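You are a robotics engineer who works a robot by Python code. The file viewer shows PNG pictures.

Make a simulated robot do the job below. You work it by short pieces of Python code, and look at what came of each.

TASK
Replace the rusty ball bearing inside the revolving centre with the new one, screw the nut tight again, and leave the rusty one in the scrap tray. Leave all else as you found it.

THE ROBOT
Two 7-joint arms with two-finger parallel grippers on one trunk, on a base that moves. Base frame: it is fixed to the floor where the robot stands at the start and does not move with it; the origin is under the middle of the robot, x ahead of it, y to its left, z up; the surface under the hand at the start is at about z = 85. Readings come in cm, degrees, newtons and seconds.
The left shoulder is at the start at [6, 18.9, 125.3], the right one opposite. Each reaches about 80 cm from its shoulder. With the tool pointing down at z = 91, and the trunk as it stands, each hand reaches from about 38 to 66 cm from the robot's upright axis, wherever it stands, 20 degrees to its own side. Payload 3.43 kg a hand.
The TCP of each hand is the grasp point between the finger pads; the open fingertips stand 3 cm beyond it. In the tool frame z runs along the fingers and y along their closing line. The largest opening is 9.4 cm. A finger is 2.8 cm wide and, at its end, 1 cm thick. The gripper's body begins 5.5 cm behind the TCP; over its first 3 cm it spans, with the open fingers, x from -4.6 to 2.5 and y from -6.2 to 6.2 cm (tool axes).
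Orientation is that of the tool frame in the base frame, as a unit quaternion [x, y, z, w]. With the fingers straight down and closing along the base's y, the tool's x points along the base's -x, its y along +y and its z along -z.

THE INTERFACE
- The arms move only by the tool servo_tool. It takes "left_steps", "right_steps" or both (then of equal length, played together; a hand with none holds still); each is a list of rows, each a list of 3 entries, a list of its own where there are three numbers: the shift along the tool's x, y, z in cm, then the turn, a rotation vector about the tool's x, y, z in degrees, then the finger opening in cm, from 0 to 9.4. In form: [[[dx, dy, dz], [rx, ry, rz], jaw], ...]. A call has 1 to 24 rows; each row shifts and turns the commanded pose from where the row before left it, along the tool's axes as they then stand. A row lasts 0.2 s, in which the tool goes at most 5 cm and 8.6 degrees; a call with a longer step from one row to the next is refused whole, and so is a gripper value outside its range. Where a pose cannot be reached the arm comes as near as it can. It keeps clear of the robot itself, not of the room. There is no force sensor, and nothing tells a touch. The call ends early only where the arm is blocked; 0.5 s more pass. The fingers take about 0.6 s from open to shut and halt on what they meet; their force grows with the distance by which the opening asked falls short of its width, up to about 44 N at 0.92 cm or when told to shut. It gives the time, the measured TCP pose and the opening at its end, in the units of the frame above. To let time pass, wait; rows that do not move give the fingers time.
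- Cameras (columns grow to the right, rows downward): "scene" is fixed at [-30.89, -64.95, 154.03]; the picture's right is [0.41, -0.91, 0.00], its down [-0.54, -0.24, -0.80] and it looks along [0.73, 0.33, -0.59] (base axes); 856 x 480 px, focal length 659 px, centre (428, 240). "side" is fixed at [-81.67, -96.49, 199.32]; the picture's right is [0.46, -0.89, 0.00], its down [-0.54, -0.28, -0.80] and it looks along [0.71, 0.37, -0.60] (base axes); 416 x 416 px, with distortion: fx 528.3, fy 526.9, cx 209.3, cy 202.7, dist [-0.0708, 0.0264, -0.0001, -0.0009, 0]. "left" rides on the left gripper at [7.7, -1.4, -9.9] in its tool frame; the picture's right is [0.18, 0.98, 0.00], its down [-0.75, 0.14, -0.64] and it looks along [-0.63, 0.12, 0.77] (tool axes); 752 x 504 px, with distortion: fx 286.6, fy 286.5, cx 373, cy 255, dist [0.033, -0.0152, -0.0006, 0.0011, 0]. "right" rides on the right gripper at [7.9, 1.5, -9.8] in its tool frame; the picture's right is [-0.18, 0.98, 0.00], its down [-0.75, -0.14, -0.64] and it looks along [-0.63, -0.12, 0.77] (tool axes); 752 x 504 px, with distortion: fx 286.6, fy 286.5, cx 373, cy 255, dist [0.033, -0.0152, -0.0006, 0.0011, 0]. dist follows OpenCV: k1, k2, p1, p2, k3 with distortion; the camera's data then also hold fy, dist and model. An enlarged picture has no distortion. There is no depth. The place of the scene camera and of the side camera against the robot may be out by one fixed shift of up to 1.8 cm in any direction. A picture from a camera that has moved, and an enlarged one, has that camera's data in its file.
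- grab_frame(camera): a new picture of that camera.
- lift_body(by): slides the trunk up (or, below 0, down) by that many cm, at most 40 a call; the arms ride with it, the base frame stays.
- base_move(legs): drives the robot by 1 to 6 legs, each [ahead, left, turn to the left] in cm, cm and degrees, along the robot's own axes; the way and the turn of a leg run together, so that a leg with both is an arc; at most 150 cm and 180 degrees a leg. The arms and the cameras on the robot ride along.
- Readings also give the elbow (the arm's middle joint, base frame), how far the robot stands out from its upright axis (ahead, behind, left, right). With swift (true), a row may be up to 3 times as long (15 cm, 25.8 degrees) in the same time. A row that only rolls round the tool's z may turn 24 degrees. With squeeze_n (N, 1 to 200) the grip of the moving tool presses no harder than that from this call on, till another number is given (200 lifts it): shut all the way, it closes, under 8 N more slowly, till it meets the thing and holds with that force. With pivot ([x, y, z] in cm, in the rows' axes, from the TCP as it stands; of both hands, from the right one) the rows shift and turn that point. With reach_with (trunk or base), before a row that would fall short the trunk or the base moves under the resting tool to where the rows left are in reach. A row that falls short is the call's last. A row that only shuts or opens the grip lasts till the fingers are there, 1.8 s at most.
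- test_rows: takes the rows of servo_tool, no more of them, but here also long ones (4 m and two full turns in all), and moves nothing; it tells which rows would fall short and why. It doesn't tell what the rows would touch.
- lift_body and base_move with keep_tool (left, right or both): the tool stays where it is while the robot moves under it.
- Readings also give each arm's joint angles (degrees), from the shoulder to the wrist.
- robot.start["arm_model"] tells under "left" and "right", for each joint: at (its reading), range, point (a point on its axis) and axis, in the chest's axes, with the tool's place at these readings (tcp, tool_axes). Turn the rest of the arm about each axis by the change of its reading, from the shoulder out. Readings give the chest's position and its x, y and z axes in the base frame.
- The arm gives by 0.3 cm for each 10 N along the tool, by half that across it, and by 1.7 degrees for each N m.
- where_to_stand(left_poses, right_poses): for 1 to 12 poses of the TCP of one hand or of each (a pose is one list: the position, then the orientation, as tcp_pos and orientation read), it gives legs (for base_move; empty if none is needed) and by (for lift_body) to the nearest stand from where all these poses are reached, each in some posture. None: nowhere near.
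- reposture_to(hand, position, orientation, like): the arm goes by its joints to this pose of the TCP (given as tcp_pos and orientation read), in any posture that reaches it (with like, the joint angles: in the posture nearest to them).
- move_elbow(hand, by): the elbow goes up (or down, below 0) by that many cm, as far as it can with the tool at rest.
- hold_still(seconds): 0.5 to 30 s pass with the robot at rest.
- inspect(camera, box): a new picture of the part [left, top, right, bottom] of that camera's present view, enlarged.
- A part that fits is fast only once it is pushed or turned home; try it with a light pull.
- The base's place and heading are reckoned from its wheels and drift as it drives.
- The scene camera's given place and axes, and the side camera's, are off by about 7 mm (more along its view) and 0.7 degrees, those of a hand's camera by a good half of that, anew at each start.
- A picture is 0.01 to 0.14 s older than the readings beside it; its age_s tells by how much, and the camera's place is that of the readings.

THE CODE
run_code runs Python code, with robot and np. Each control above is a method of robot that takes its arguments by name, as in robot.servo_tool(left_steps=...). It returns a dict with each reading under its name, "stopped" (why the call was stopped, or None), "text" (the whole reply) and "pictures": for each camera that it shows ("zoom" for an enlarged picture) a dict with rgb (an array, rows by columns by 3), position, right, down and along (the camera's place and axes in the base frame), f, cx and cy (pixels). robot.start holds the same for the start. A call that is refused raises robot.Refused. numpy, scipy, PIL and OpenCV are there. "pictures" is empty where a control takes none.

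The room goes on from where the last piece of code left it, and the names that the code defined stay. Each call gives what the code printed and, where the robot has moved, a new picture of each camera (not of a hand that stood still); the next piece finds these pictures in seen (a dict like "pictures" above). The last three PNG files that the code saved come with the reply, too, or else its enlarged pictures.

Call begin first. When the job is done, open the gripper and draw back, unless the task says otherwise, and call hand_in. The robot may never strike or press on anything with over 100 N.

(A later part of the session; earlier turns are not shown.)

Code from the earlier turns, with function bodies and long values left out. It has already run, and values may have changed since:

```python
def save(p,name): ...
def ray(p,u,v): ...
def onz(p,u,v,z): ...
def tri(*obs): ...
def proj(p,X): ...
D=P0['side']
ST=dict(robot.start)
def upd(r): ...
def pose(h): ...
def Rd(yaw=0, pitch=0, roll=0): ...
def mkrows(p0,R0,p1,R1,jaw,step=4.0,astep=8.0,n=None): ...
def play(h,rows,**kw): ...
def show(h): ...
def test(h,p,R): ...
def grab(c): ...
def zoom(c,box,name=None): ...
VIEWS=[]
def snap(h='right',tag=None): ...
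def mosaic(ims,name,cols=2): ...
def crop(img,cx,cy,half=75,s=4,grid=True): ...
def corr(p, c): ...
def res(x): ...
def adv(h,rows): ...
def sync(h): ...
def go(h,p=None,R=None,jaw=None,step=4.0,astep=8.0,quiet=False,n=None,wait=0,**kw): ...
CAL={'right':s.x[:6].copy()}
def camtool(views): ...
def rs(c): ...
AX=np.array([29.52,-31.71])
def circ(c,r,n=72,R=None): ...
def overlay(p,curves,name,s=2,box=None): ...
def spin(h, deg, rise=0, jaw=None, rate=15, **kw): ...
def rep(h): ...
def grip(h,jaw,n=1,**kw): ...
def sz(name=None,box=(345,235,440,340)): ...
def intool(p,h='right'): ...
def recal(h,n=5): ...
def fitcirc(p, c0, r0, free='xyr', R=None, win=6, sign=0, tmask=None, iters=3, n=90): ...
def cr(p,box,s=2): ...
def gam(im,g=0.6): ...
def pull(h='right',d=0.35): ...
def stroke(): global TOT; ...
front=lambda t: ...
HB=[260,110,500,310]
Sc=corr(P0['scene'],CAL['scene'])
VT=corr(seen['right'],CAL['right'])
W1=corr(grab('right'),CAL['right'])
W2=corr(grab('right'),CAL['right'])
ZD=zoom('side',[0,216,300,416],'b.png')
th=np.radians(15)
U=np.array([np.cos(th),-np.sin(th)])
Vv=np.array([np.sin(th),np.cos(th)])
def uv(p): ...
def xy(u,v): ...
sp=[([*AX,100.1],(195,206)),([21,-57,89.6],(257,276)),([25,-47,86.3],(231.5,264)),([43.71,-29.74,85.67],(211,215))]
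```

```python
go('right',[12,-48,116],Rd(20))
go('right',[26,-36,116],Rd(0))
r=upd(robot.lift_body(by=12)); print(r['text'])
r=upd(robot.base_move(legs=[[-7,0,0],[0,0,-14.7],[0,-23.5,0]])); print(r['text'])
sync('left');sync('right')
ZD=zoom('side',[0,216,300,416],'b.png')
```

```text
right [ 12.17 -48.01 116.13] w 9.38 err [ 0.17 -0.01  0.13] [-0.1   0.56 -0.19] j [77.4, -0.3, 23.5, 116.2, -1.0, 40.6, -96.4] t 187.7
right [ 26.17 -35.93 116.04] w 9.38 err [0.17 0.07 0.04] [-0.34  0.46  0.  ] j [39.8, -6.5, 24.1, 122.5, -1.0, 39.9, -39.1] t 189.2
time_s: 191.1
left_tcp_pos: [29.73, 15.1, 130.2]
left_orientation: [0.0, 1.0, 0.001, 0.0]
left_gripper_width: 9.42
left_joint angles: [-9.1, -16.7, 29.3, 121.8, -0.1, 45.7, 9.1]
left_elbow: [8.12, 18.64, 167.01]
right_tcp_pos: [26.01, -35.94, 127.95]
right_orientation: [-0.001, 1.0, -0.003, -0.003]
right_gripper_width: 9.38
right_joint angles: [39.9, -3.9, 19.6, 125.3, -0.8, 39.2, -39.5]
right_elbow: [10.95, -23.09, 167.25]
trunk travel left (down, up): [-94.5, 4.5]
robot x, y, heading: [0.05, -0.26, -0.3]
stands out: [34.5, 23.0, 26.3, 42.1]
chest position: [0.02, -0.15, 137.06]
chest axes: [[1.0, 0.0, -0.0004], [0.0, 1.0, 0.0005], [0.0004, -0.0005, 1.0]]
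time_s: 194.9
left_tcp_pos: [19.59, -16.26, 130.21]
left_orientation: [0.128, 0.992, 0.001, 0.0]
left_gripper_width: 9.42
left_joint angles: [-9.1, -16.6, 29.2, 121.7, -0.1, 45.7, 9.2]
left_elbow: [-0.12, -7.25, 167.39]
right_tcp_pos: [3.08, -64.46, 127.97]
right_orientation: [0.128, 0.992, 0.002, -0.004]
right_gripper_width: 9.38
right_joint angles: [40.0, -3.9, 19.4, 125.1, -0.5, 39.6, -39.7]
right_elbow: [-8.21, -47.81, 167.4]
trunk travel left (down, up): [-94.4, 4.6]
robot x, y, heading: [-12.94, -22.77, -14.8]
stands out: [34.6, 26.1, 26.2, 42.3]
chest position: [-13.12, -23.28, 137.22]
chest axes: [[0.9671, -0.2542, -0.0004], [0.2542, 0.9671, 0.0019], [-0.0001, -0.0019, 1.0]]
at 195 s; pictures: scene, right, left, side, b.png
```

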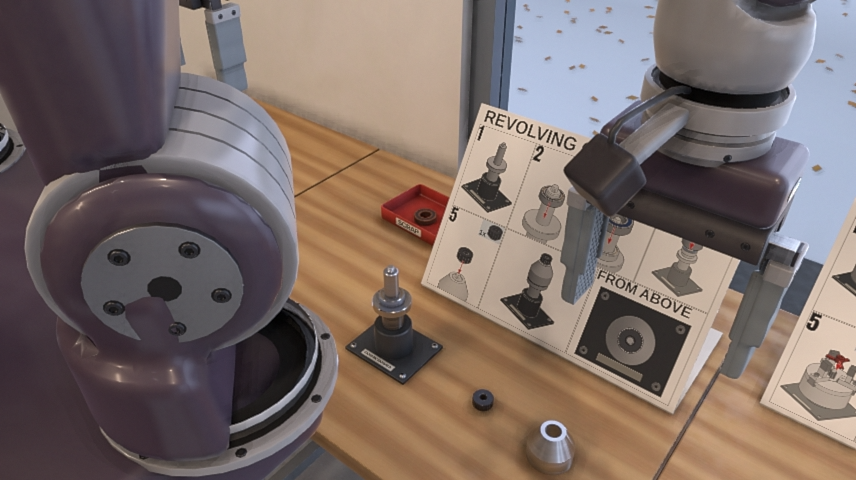

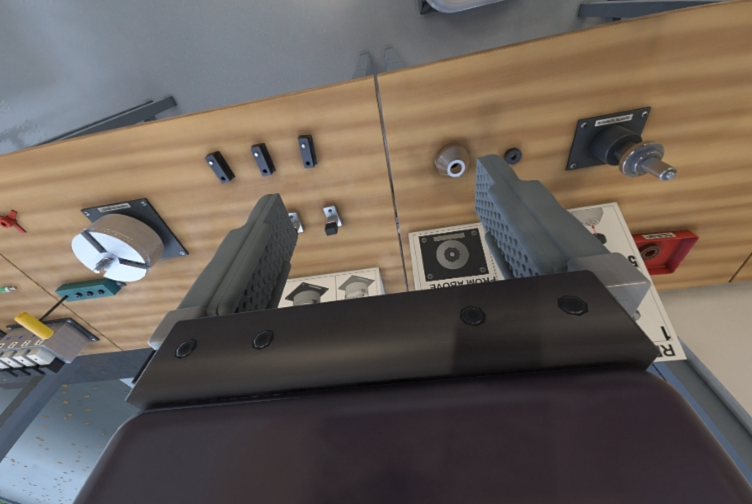

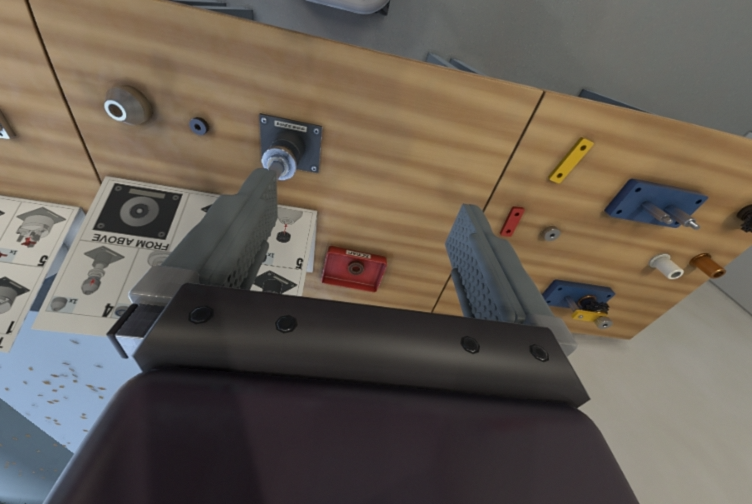

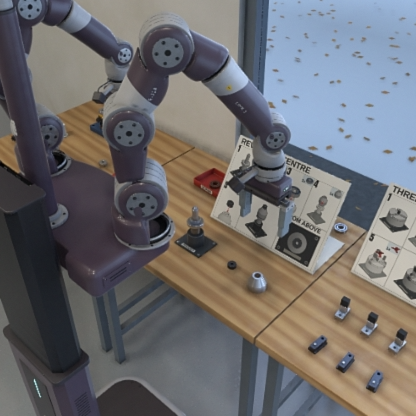

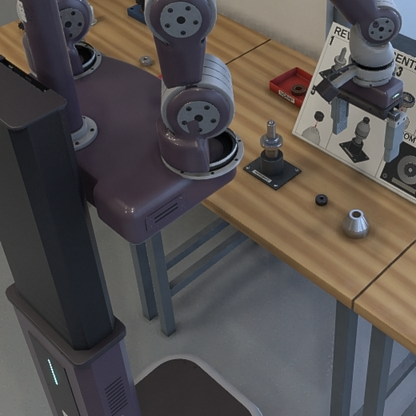

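```python
W3=corr(seen['right'],CAL['right']); W3L=seen['left']
print('robot uv',uv(np.array(ST['robot x, y, heading'][:2])))
print('drift check', onz(W3,668,174,100.1), onz(W3,455,167,89.6), onz(W3,514,155,86.3), 'left', onz(W3L,114,110,89.6))
print('leg',uv(onz(W3,389,48,0)),uv(onz(W3,397,49,0)),uv(onz(W3,366,54,0)))
print('wheel',uv(onz(W3,421,12,3)),'base corner',uv(onz(W3,432,6,21.4)),uv(onz(W3,470,9,21.4)))
print('left wheel',uv(onz(W3L,386,12,3)),uv(onz(W3L,384,3,21.4)),'leg L',uv(onz(W3L,430,53,0)),uv(onz(W3L,427,60,0)))
print('edge',uv(onz(W3,375,73,85)),uv(onz(W3,700,6,85)))
zoom('right',[330,0,530,120],'a.png')
```

```text
robot uv [ -6.61 -25.34]
drift check [ 28.96 -32.65 100.1 ] [ 20.64 -57.44  89.6 ] [ 24.72 -47.11  86.3 ] left [ 20.86 -57.61  89.6 ]
leg [ 23.25 -56.38   0.  ] [ 24.13 -53.38   0.  ] [ 23.44 -65.51   0.  ]
wheel [ 14.97 -43.79   3.  ] base corner [ 13.87 -42.66  21.4 ] [ 16.74 -31.33  21.4 ]
left wheel [14.59 -7.08  3.  ] [12.77 -8.81 21.4 ] leg L [23.31 12.94  0.  ] [25.72 12.48  0.  ]
edge [ 19.27 -61.4   85.  ] [ 19.71 -15.77  85.  ]
at 195 s; pictures: a.png
```

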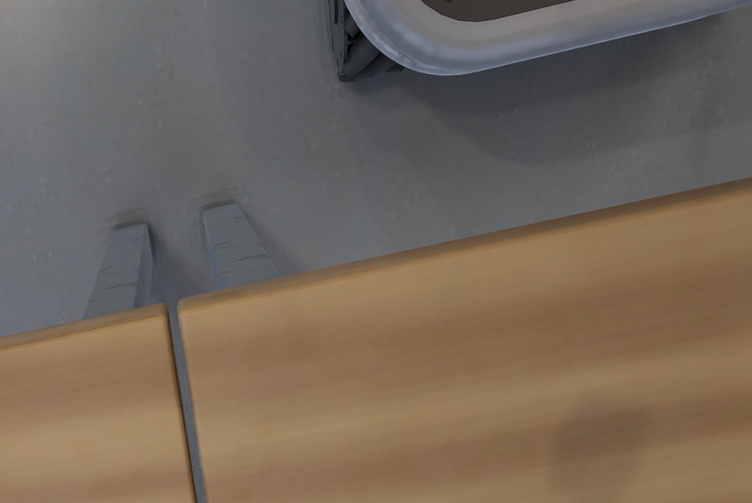

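```python
r=upd(robot.base_move(legs=[[0,-3.5,0],[22,0,0]])); print(r['text'])
sync('left');sync('right')
print('robot uv',uv(np.array(ST['robot x, y, heading'][:2])))
ZD=zoom('side',[30,176,270,416],'b.png')
```

```text
time_s: 197.7
left_tcp_pos: [40.67, -25.38, 130.13]
left_orientation: [0.13, 0.992, 0.001, -0.002]
left_gripper_width: 9.42
left_joint angles: [-9.0, -16.6, 29.3, 121.7, -0.1, 45.7, 9.1]
left_elbow: [20.68, -16.31, 167.06]
right_tcp_pos: [24.06, -73.63, 128.08]
right_orientation: [0.129, 0.992, 0.0, -0.005]
right_gripper_width: 9.38
right_joint angles: [40.0, -3.9, 19.4, 125.1, -0.5, 39.6, -39.7]
right_elbow: [12.65, -57.31, 167.21]
trunk travel left (down, up): [-94.4, 4.6]
robot x, y, heading: [7.55, -32.18, -15.2]
stands out: [34.7, 26.4, 26.3, 42.1]
chest position: [8.0, -32.28, 137.18]
chest axes: [[0.9665, -0.2567, -0.0014], [0.2567, 0.9665, 0.0006], [0.0012, -0.0009, 1.0]]
robot uv [ 15.62 -29.13]
at 198 s; pictures: scene, right, left, side, b.png
```

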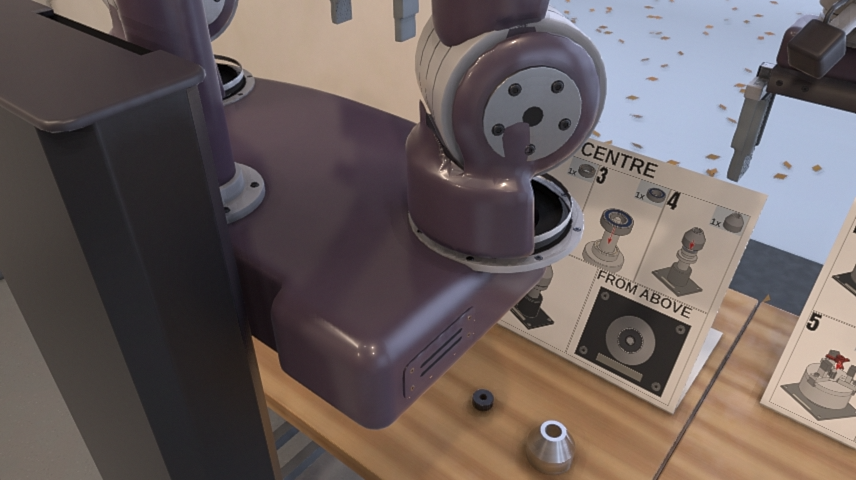

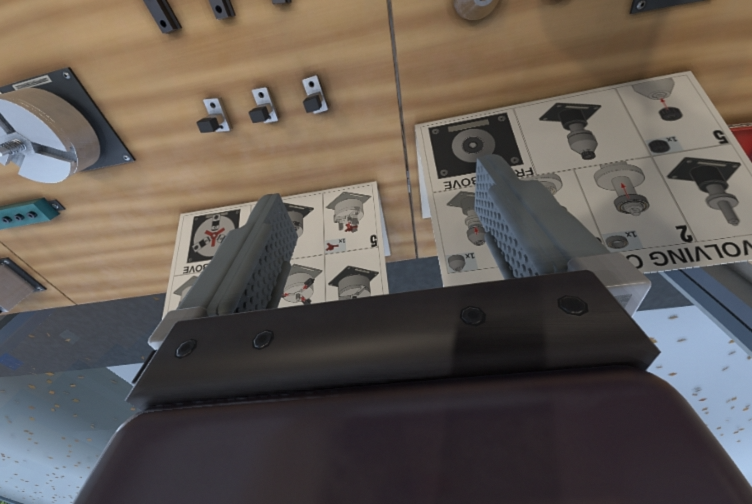

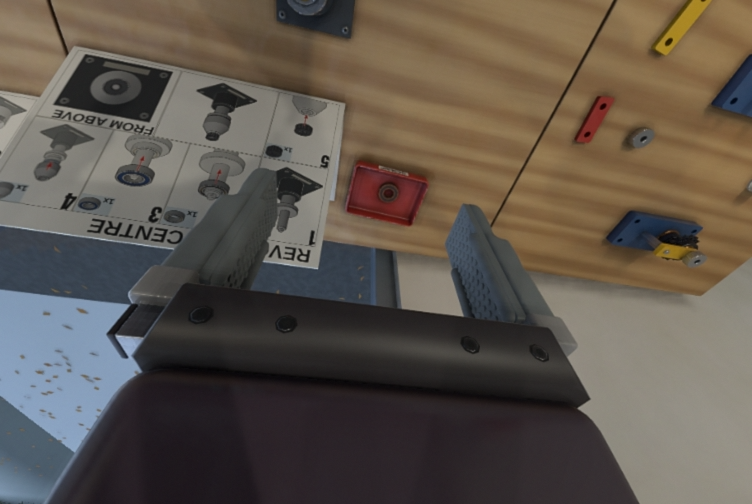

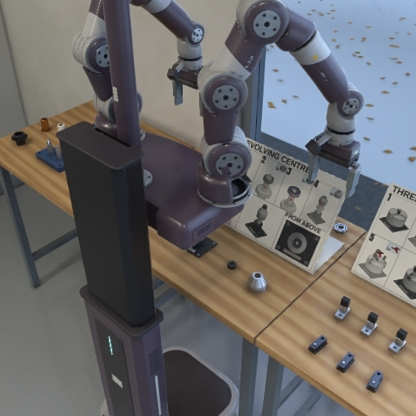

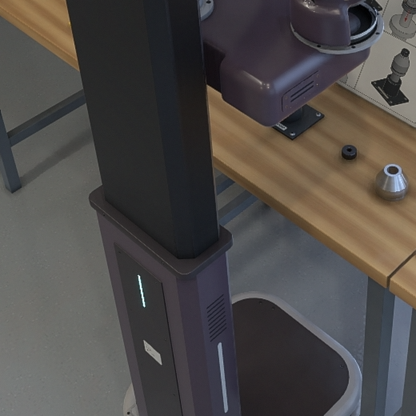

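```python
def rb(x,y,z):
    X,Y,H=ST['robot x, y, heading']; H=np.radians(H)
    return np.array([X+x*np.cos(H)-y*np.sin(H),Y+x*np.sin(H)+y*np.cos(H),z])
def torb(p):
    X,Y,H=ST['robot x, y, heading']; H=np.radians(H); d=np.array(p[:2])-(X,Y)
    return np.array([d[0]*np.cos(H)+d[1]*np.sin(H),-d[0]*np.sin(H)+d[1]*np.cos(H),p[2]])
test('right',rb(-3,-50,118),Rd(40))
go('right',rb(12,-48,124),Rd(15))
go('right',rb(-3,-50,118),Rd(40)); W4=corr(grab('right'),CAL['right'])
pts=[np.array([rb(-8.5,y,85) for y in np.linspace(-12,12,25)]),np.array([[*xy(19.3,v),85] for v in np.linspace(-70,0,70)])]
overlay(W4,pts,'a.png',2)
```

```text
every row is in reach
right [  6.42 -81.57 124.04] w 9.38 err [-0.13  0.08  0.04] [ 0.24 -0.08 -0.05] j [79.9, 5.3, 22.8, 118.9, 0.1, 33.1, -109.7] t 199.3
right [ -8.56 -79.45 117.86] w 9.38 err [-0.09  0.19 -0.14] [ 0.19 -0.18  0.13] j [107.5, 16.5, 26.9, 111.4, 0.0, 25.4, -162.4] t 200.9
at 201 s; pictures: scene, right, side, a.png
```

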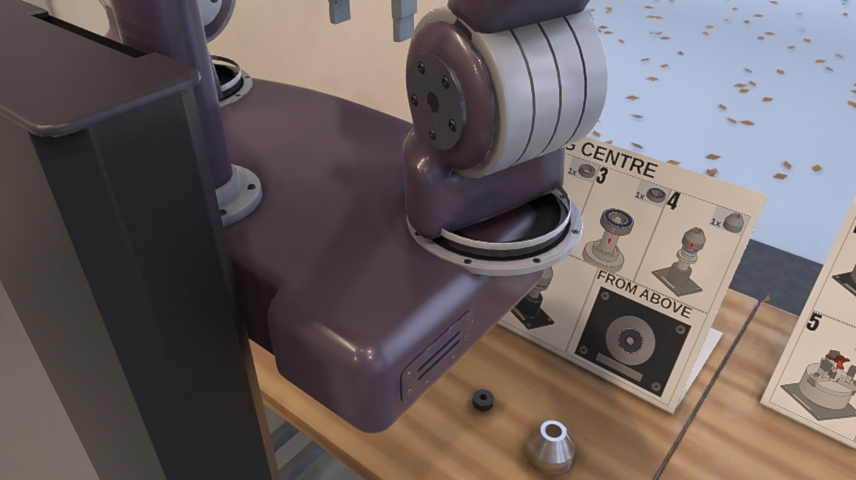

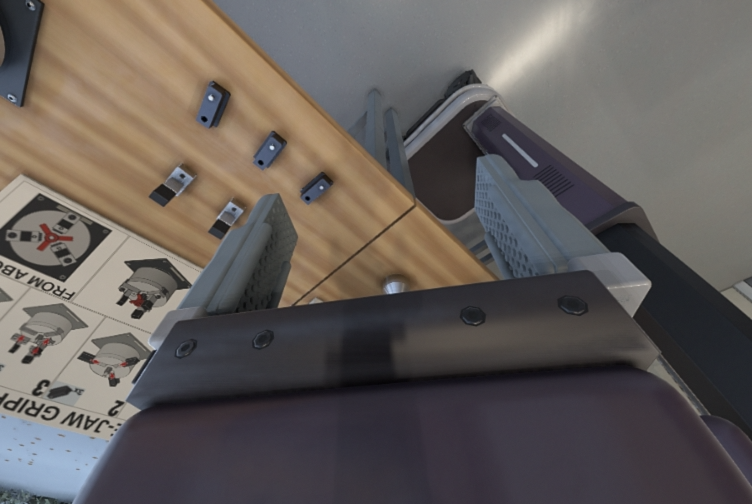

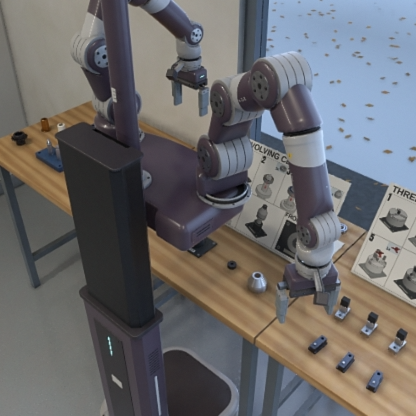

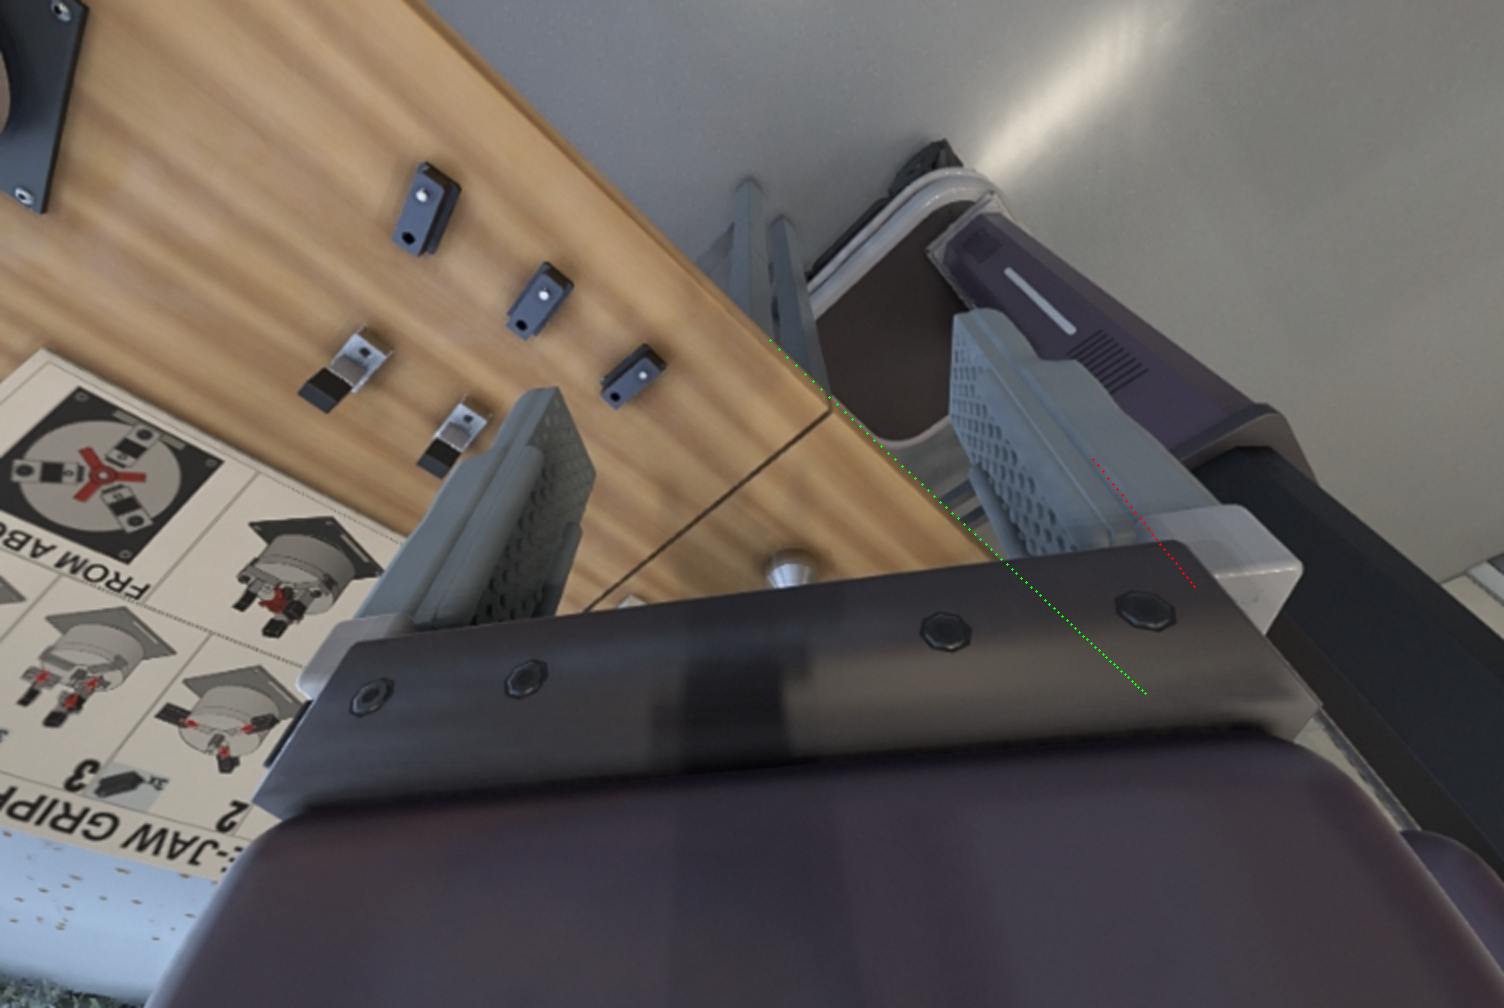

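```python
go('right',rb(-1,-45,118),Rd(45),jaw=0,wait=2,squeeze_n=25); W4=corr(grab('right'),CAL['right'])
overlay(W4,pts,'a.png',2)
```

```text
right [ -5.35 -75.16 118.03] w 6.72 err [-0.12  0.18  0.03] [ 0.03 -0.36 -0.08] j [106.7, 8.6, 30.4, 121.9, 1.0, 19.1, -167.5] t 202.2
at 202 s; pictures: scene, right, side, a.png
```

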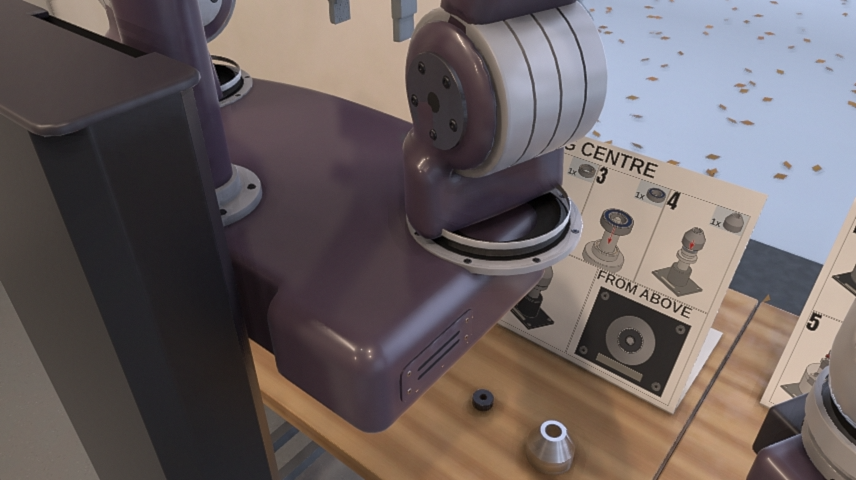

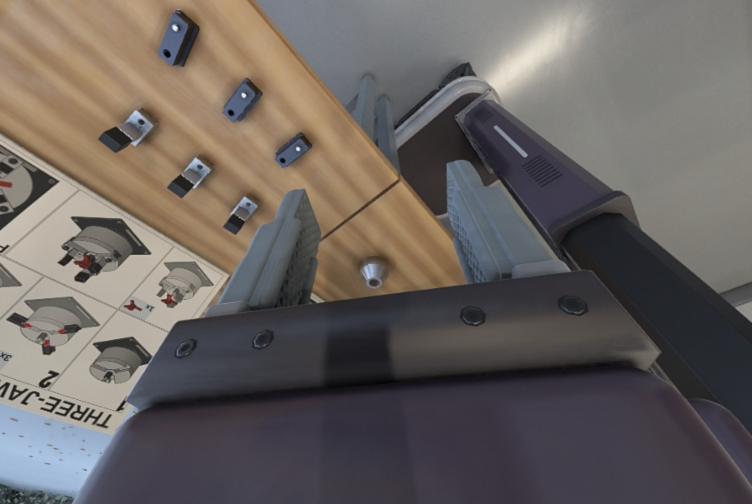

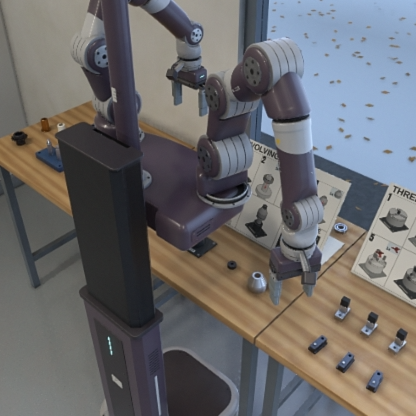

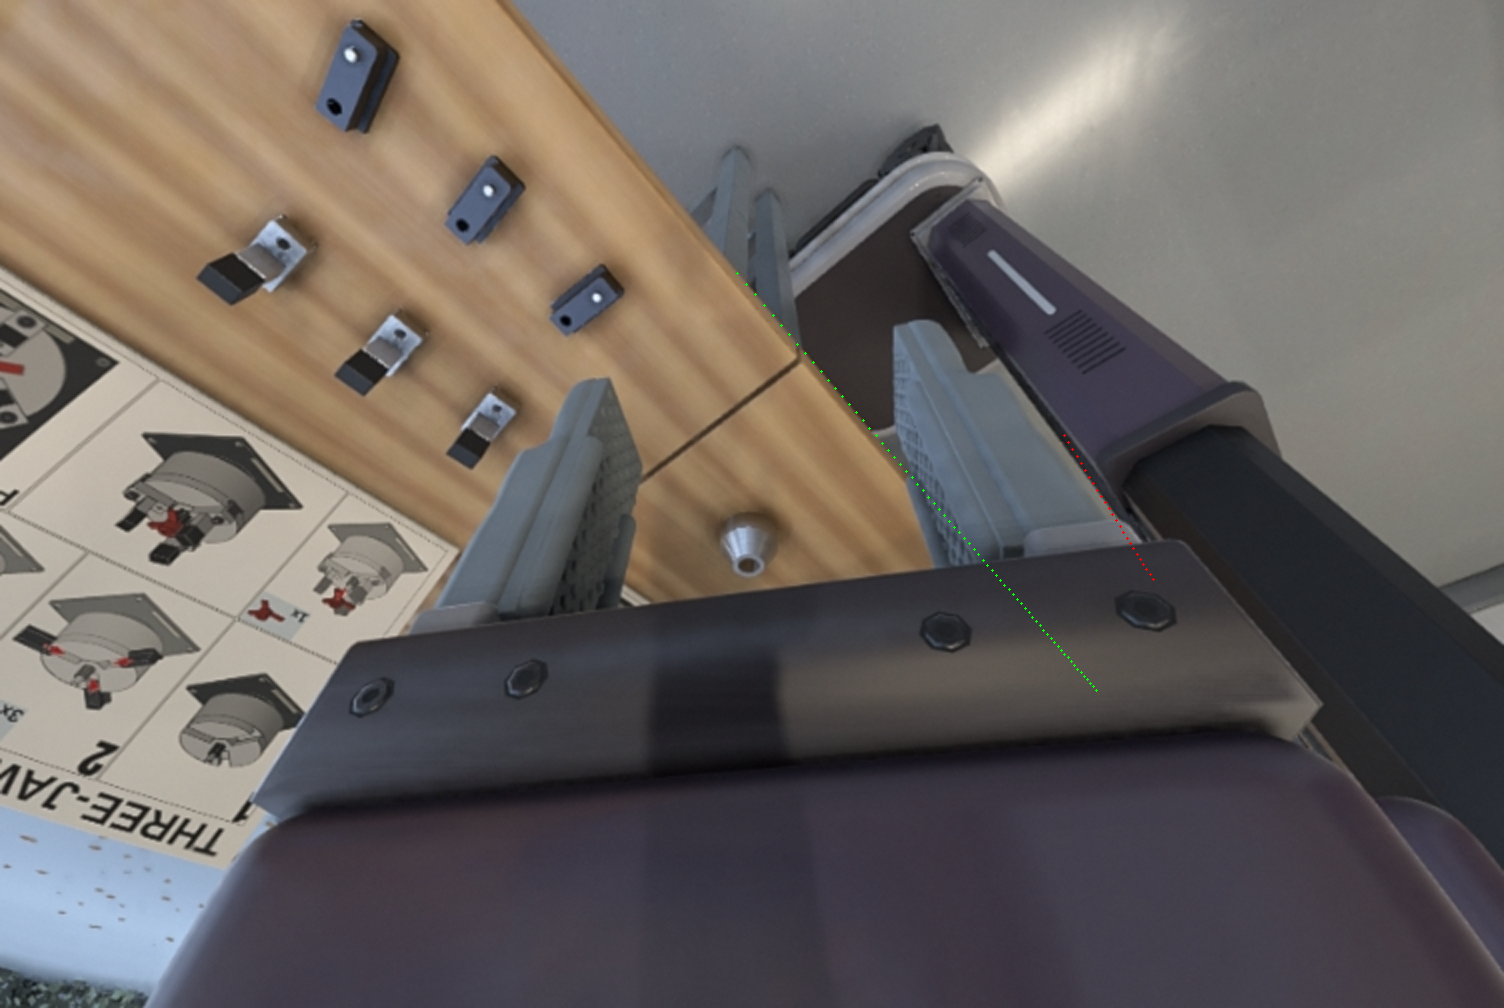

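```python
go('right',rb(12,-46,124),Rd(15),jaw=7)
go('right',rb(26,-34,128),Rd(-15))
r=upd(robot.base_move(legs=[[7.5,0,0]])); print(r['stopped'],ST['robot x, y, heading'],ST['chest position'])
sync('left');sync('right')
print('robot uv',uv(np.array(ST['robot x, y, heading'][:2])))
def tp(u,v,z): return np.array([*xy(u,v),z])
test('right',tp(66,-54,122),Rd(-105))
test('right',tp(75.6,-54.3,118),Rd(-105))
test('right',tp(75.6,-54.3,88),Rd(-105))
test('right',tp(75.6,-54.3,88),Rd(75))
```

```text
right [  6.81 -79.64 123.95] w 6.99 err [-0.24  0.08 -0.05] [-0.16  0.33 -0.18] j [79.0, 1.8, 24.0, 122.8, -0.5, 31.2, -108.3] t 205.5
right [ 23.42 -71.84 127.99] w 6.99 err [-0.29 -0.03 -0.01] [-0.13 -0.1  -0.17] j [38.7, -7.2, 20.3, 128.5, 0.2, 38.1, -38.6] t 207.1
None [15.38, -33.85, -14.6] [15.48, -34.31, 137.14]
robot uv [ 23.62 -28.72]
every row is in reach
every row is in reach
every row is in reach
every row is in reach
at 209 s; pictures: scene, right, left, side
```

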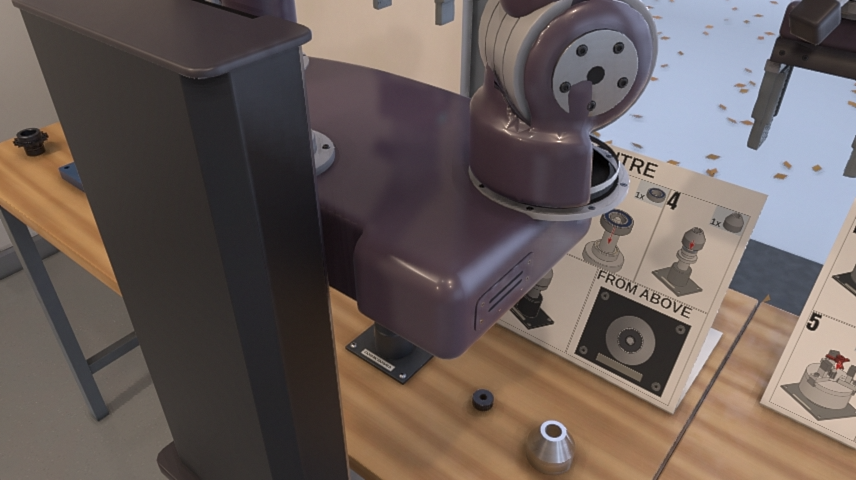

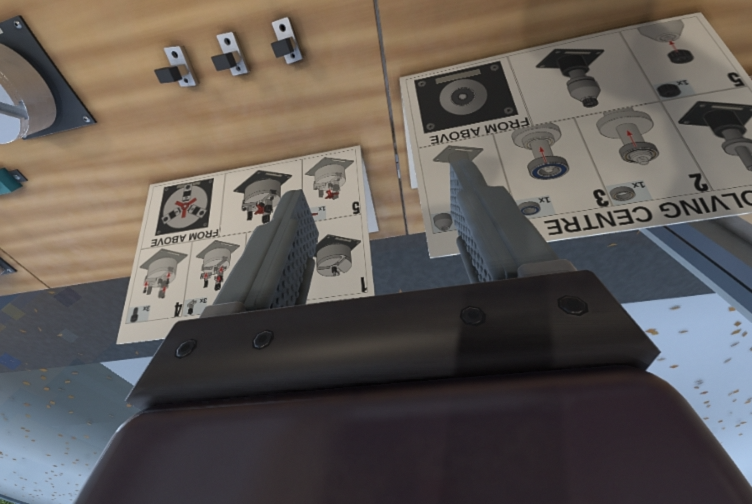

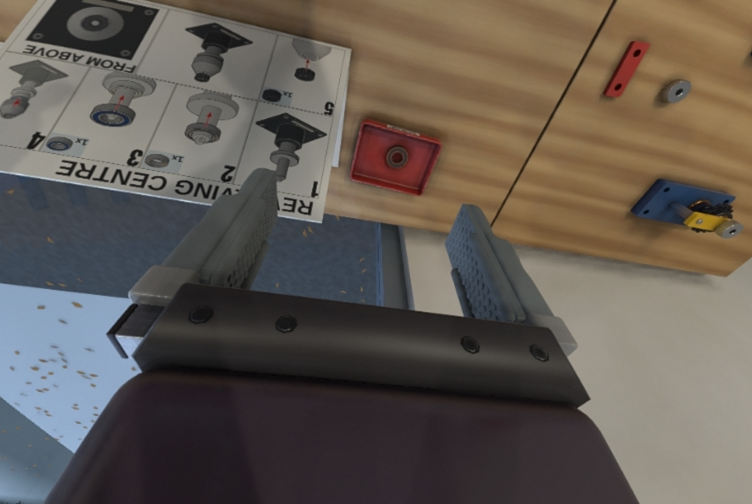

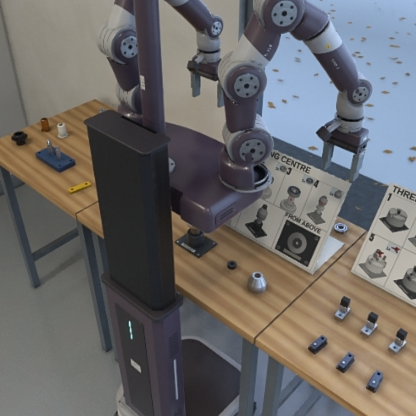

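```python
go('right',tp(58,-54,124),Rd(-60))
go('right',tp(66,-52,122),Rd(-105)); W5=corr(grab('right'),CAL['right']); save(W5,'a.png')
go('right',tp(71,-58,122),Rd(-105)); W6=corr(grab('right'),CAL['right'])
```

```text
right [ 41.81 -67.06 124.05] w 6.99 err [-0.24  0.11  0.05] [-0.06 -0.1  -0.26] j [12.4, 4.2, 23.4, 120.7, 0.1, 31.5, 33.0] t 210.5
right [ 50.14 -67.34 122.12] w 6.99 err [-0.15 -0.03  0.12] [-0.04 -0.32 -0.27] j [6.8, 18.3, 21.3, 104.8, 0.3, 35.3, 83.3] t 212.8
right [ 53.36 -74.55 121.97] w 6.99 err [-0.21 -0.15 -0.03] [-0.04 -0.32 -0.21] j [14.1, 28.6, 17.1, 91.4, 0.3, 42.6, 76.0] t 214.4
at 214 s; pictures: scene, right, side, a.png
```

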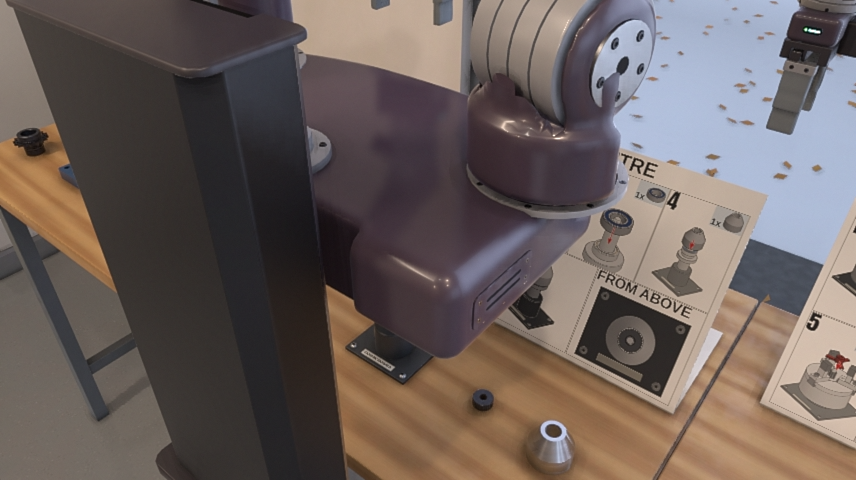

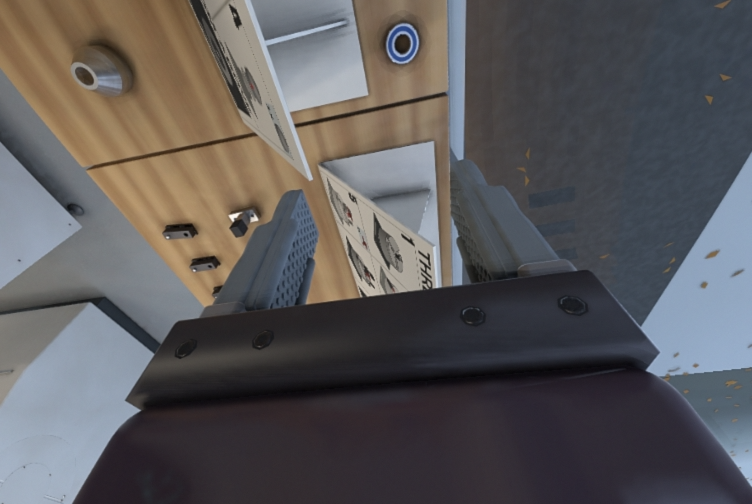

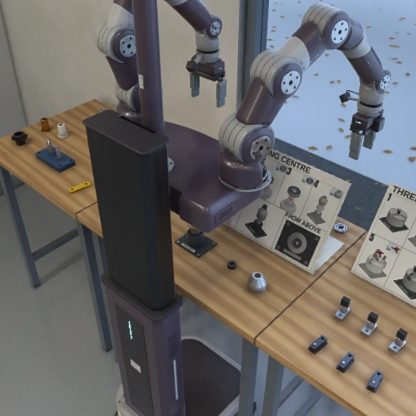

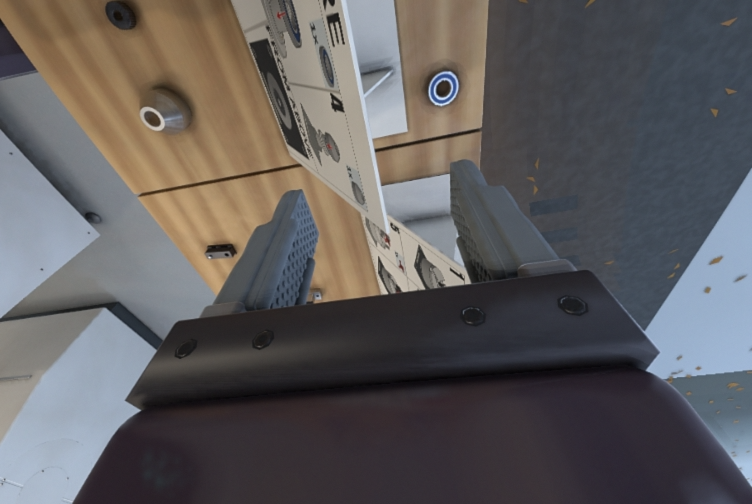

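```python
def T2(n,*o):
    X,e=tri(*o); print(n,uv(X),e); return X
T2('bearing',(W5,443,88),(W6,402,43)); print(uv(onz(W5,443,88,86.2)),uv(onz(W6,402,43,86.2)))
T2('top right rear',(W5,390,231),(W6,312,179))
T2('sheet corner',(W5,408,131),(W6,368,94))
print('far edge',uv(onz(W6,447,92,85)),uv(onz(W5,481,130,85)))
print('sill at floor', uv(onz(W6,465,60,0)), uv(onz(W6,465,60,5)),uv(onz(W6,465,60,10)),uv(onz(W6,451,60,0)))
print('board2 top-left',uv(onz(W6,437,247,111)),uv(onz(W6,319,166,85.5)))
Zw=zoom('right',[380,0,560,160],'a.png')
lp=grab('left'); print(uv(np.array(lp['position'])))
print('wall base from left', uv(onz(lp,745,268,0)),uv(onz(lp,600,252,0)))
T2('frame',(lp,380,226),(Sc,504,100))
```

```text
bearing [ 74.74 -54.41  87.81] [0.09, 0.09]
[ 74.95 -54.81  86.2 ] [ 74.92 -54.48  86.2 ]
top right rear [ 65.65 -59.07 111.95] [0.02, 0.02]
sheet corner [ 69.53 -58.97  87.64] [0.07, 0.07]
far edge [ 80.6  -61.41  85.  ] [ 80.71 -61.98  85.  ]
sill at floor [103.4  -71.19   0.  ] [102.21 -70.42   5.  ] [101.01 -69.65  10.  ] [ 98.22 -70.13   0.  ]
board2 top-left [ 74.47 -68.12 111.  ] [ 59.3  -68.05  85.5 ]
[ 45.74 -15.4  140.23]
wall base from left [127.33 248.33   0.  ] [132.62 145.54   0.  ]
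frame [ 70.5  -13.06 107.62] [4.03, 4.03]
at 214 s; pictures: a.png
```

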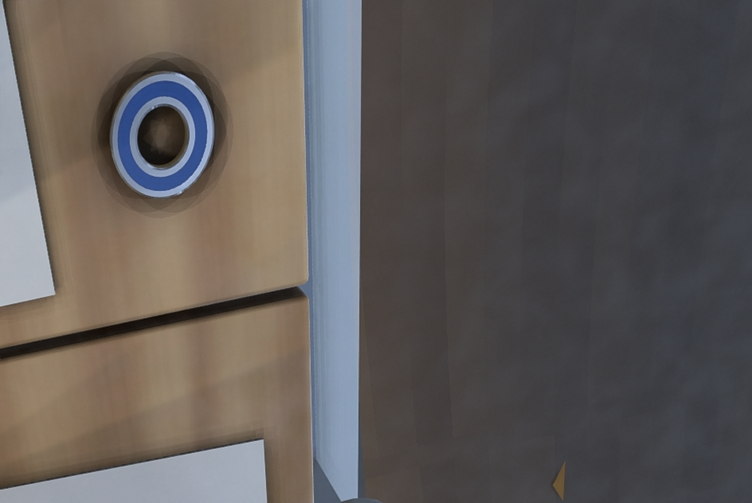

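```python
recal('right',3)
NB=np.array([74.92,-54.5])
go('right',tp(*NB,120),Rd(-105),jaw=6.0)
go('right',tp(*NB,110),Rd(-105),step=2.5)
W7=corr(grab('right'),CAL['right'])
print(ST['right_elbow'],ST['chest position'])
zoom('side',[270,60,416,280],'a.png'); zoom('scene',[656,0,856,280],'b.png')
```

```text
recal [-0.2  -0.02  0.05] [-0.05 -0.25 -0.25]
right [ 58.38 -71.94 120.01] w 5.98 err [0.12 0.09 0.01] [-0.05  0.25 -0.11] j [8.2, 36.9, 15.3, 82.7, -0.4, 45.3, 82.3] t 215.3
right [ 58.22 -72.03 110.15] w 5.98 err [-0.04  0.    0.15] [-0.14  0.18 -0.11] j [8.3, 47.5, 19.8, 78.7, -0.3, 34.0, 82.3] t 217.1
[41.96, -64.61, 151.35] [15.3, -34.12, 137.55]
at 217 s; pictures: scene, right, side, a.png, b.png
```

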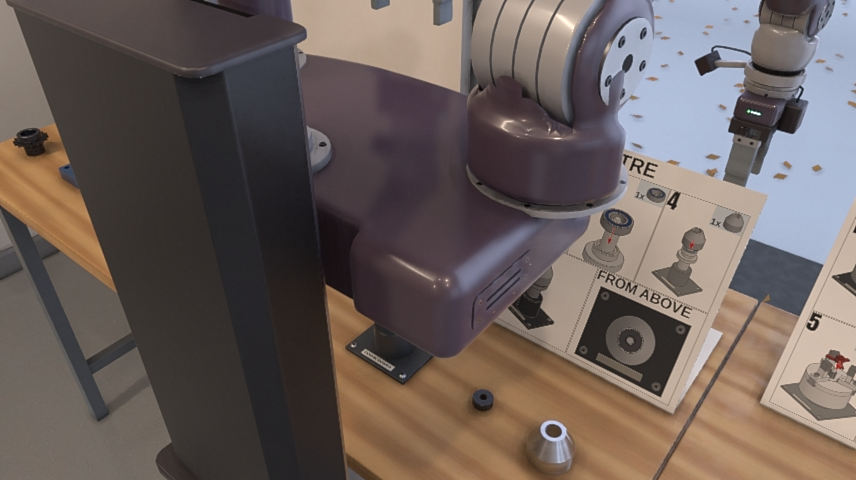

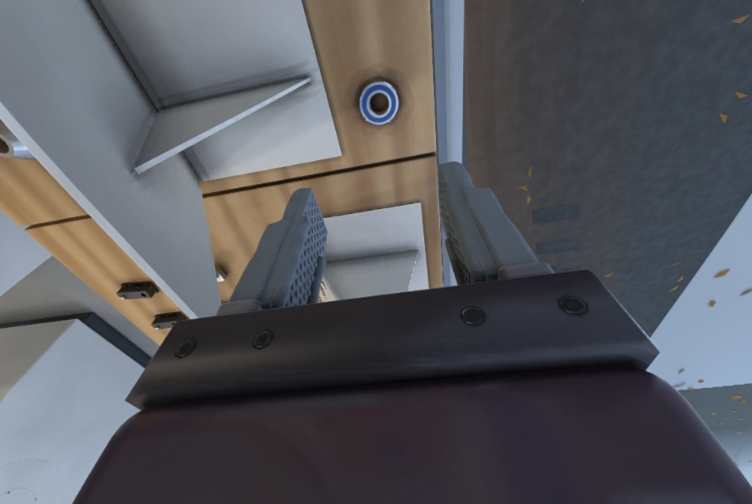

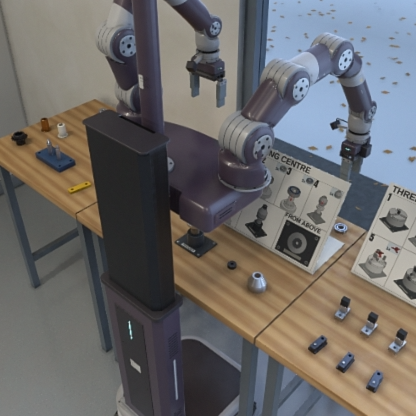

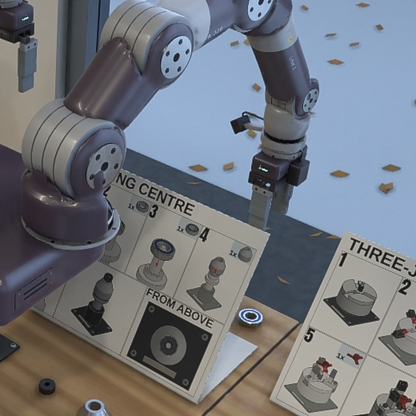

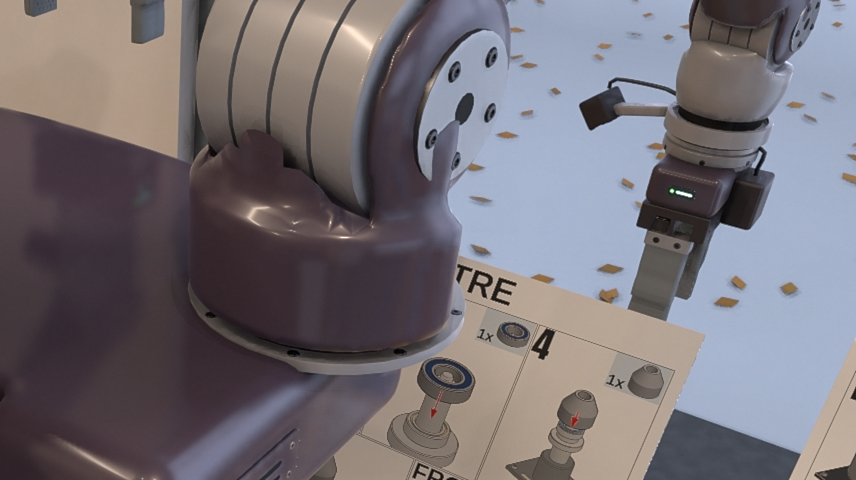

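```python
print('edge',[uv(onz(W7,a,b,111.5)) for a,b in[(0,102),(100,216),(190,317)]])
T2('bearing',(W5,443,88),(W6,402,43),(W7,379,103)); print(uv(onz(W7,379,103,86.2)))
print('strut foot',uv(onz(W7,309,79,85.5)),'sheet',uv(onz(W7,342,156,85.3)))
print('tcp',uv(pose('right')[0]))
go('right',tp(*NB,100),Rd(-105),step=2)
print(ST['right_elbow'],ST['chest position'])
zoom('side',[270,60,416,280],'a.png'); zoom('scene',[656,0,856,280],'b.png')
```

```text
edge [array([ 65.85, -47.02, 111.5 ]), array([ 65.73, -50.64, 111.5 ]), array([ 65.43, -56.22, 111.5 ])]
bearing [ 74.91 -54.53  86.64] [0.18, 0.09, 0.11]
[ 74.97 -54.54  86.2 ]
strut foot [ 68.28 -51.14  85.5 ] sheet [ 69.47 -59.56  85.3 ]
tcp [ 74.88 -54.51 110.15]
right [ 58.09 -71.96 100.  ] w 5.98 err [-0.17  0.07  0.  ] [-0.05  0.25 -0.11] j [8.3, 62.5, 21.3, 69.0, -0.4, 27.3, 82.3] t 218.6
[44.02, -65.9, 143.12] [15.31, -34.14, 137.55]
at 219 s; pictures: scene, right, side, a.png, b.png
```

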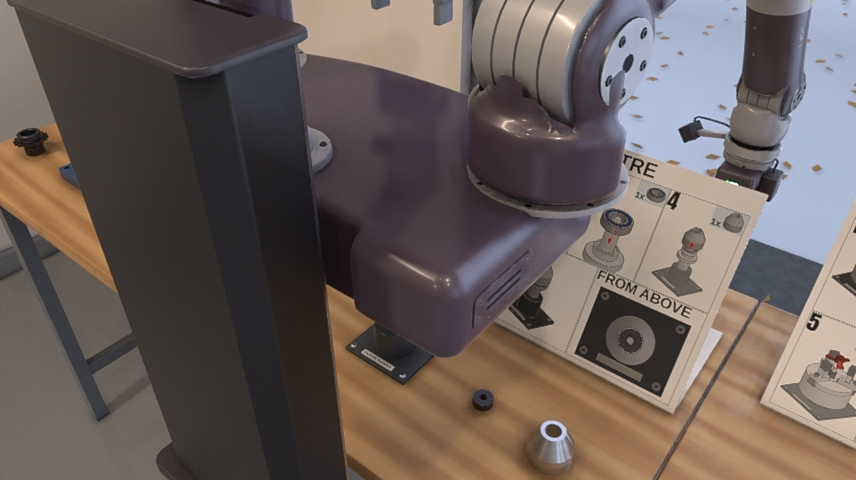

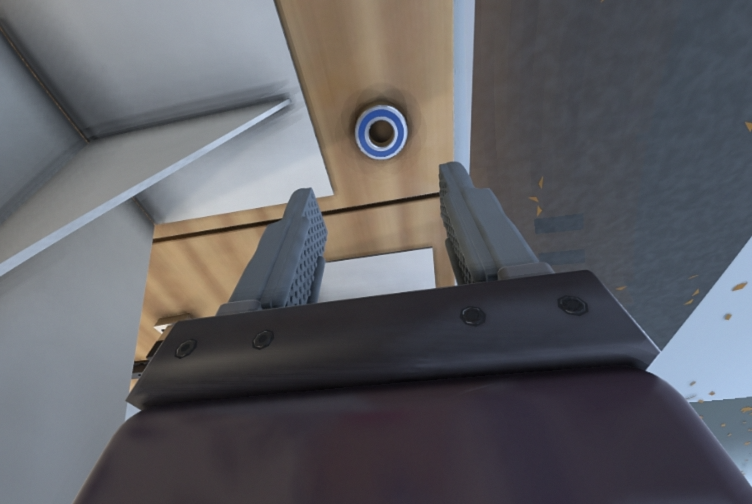

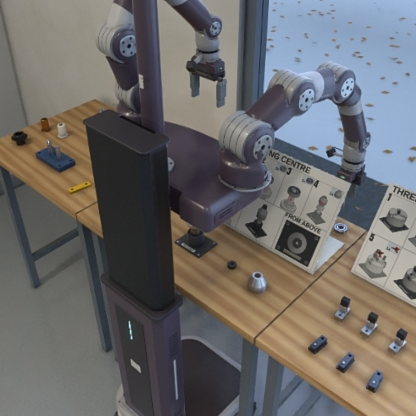

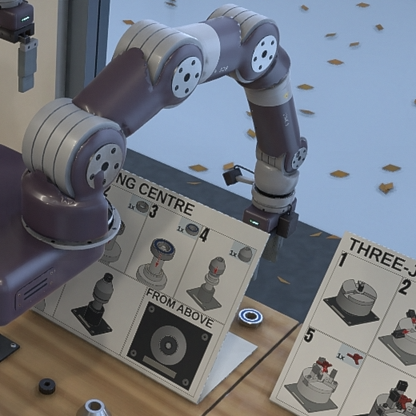

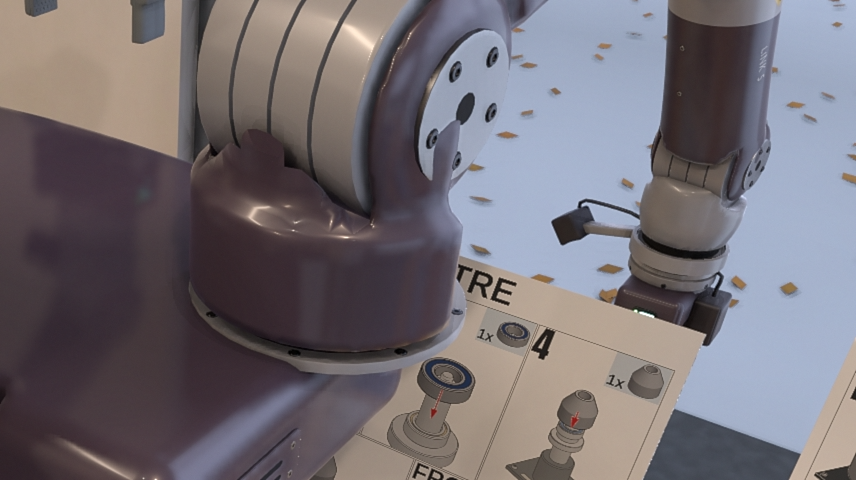

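```python
go('right',tp(*NB,95),Rd(-105),step=2)
go('right',tp(*NB,91),Rd(-105),step=1.5)
ZH=zoom('right',HB); T=intool(ZH)
c=onz(T,375,200,91-86.2)
blue=lambda p:(p['rgb'][...,2].astype(int)-p['rgb'][...,0])>60
ys,xs=np.nonzero(blue(T)); c=onz(T,np.median(xs),np.median(ys),91-86.2); print(c)
v,e=fitcirc(T,c,1.82,win=10,sign=1); print(v,e)
overlay(T,[circ(v[:3],v[3])],'c.png',1)
zoom('side',[270,60,416,280],'a.png'); zoom('scene',[656,0,856,280],'b.png')
```

```text
right [ 58.11 -71.94  95.17] w 5.98 err [-0.15  0.09  0.17] [-0.05  0.25 -0.11] j [8.3, 71.5, 20.6, 62.3, -0.4, 25.9, 82.4] t 219.6
right [ 58.18 -71.98  91.12] w 5.98 err [-0.08  0.05  0.12] [-0.07  0.09 -0.11] j [8.3, 80.6, 15.0, 59.3, -0.4, 25.2, 82.4] t 220.7
[0.23 0.34 4.8 ]
[-0.1   0.29  4.8   1.79] 0.06180875118708122
at 221 s; pictures: scene, right, side, c.png, a.png, b.png
```

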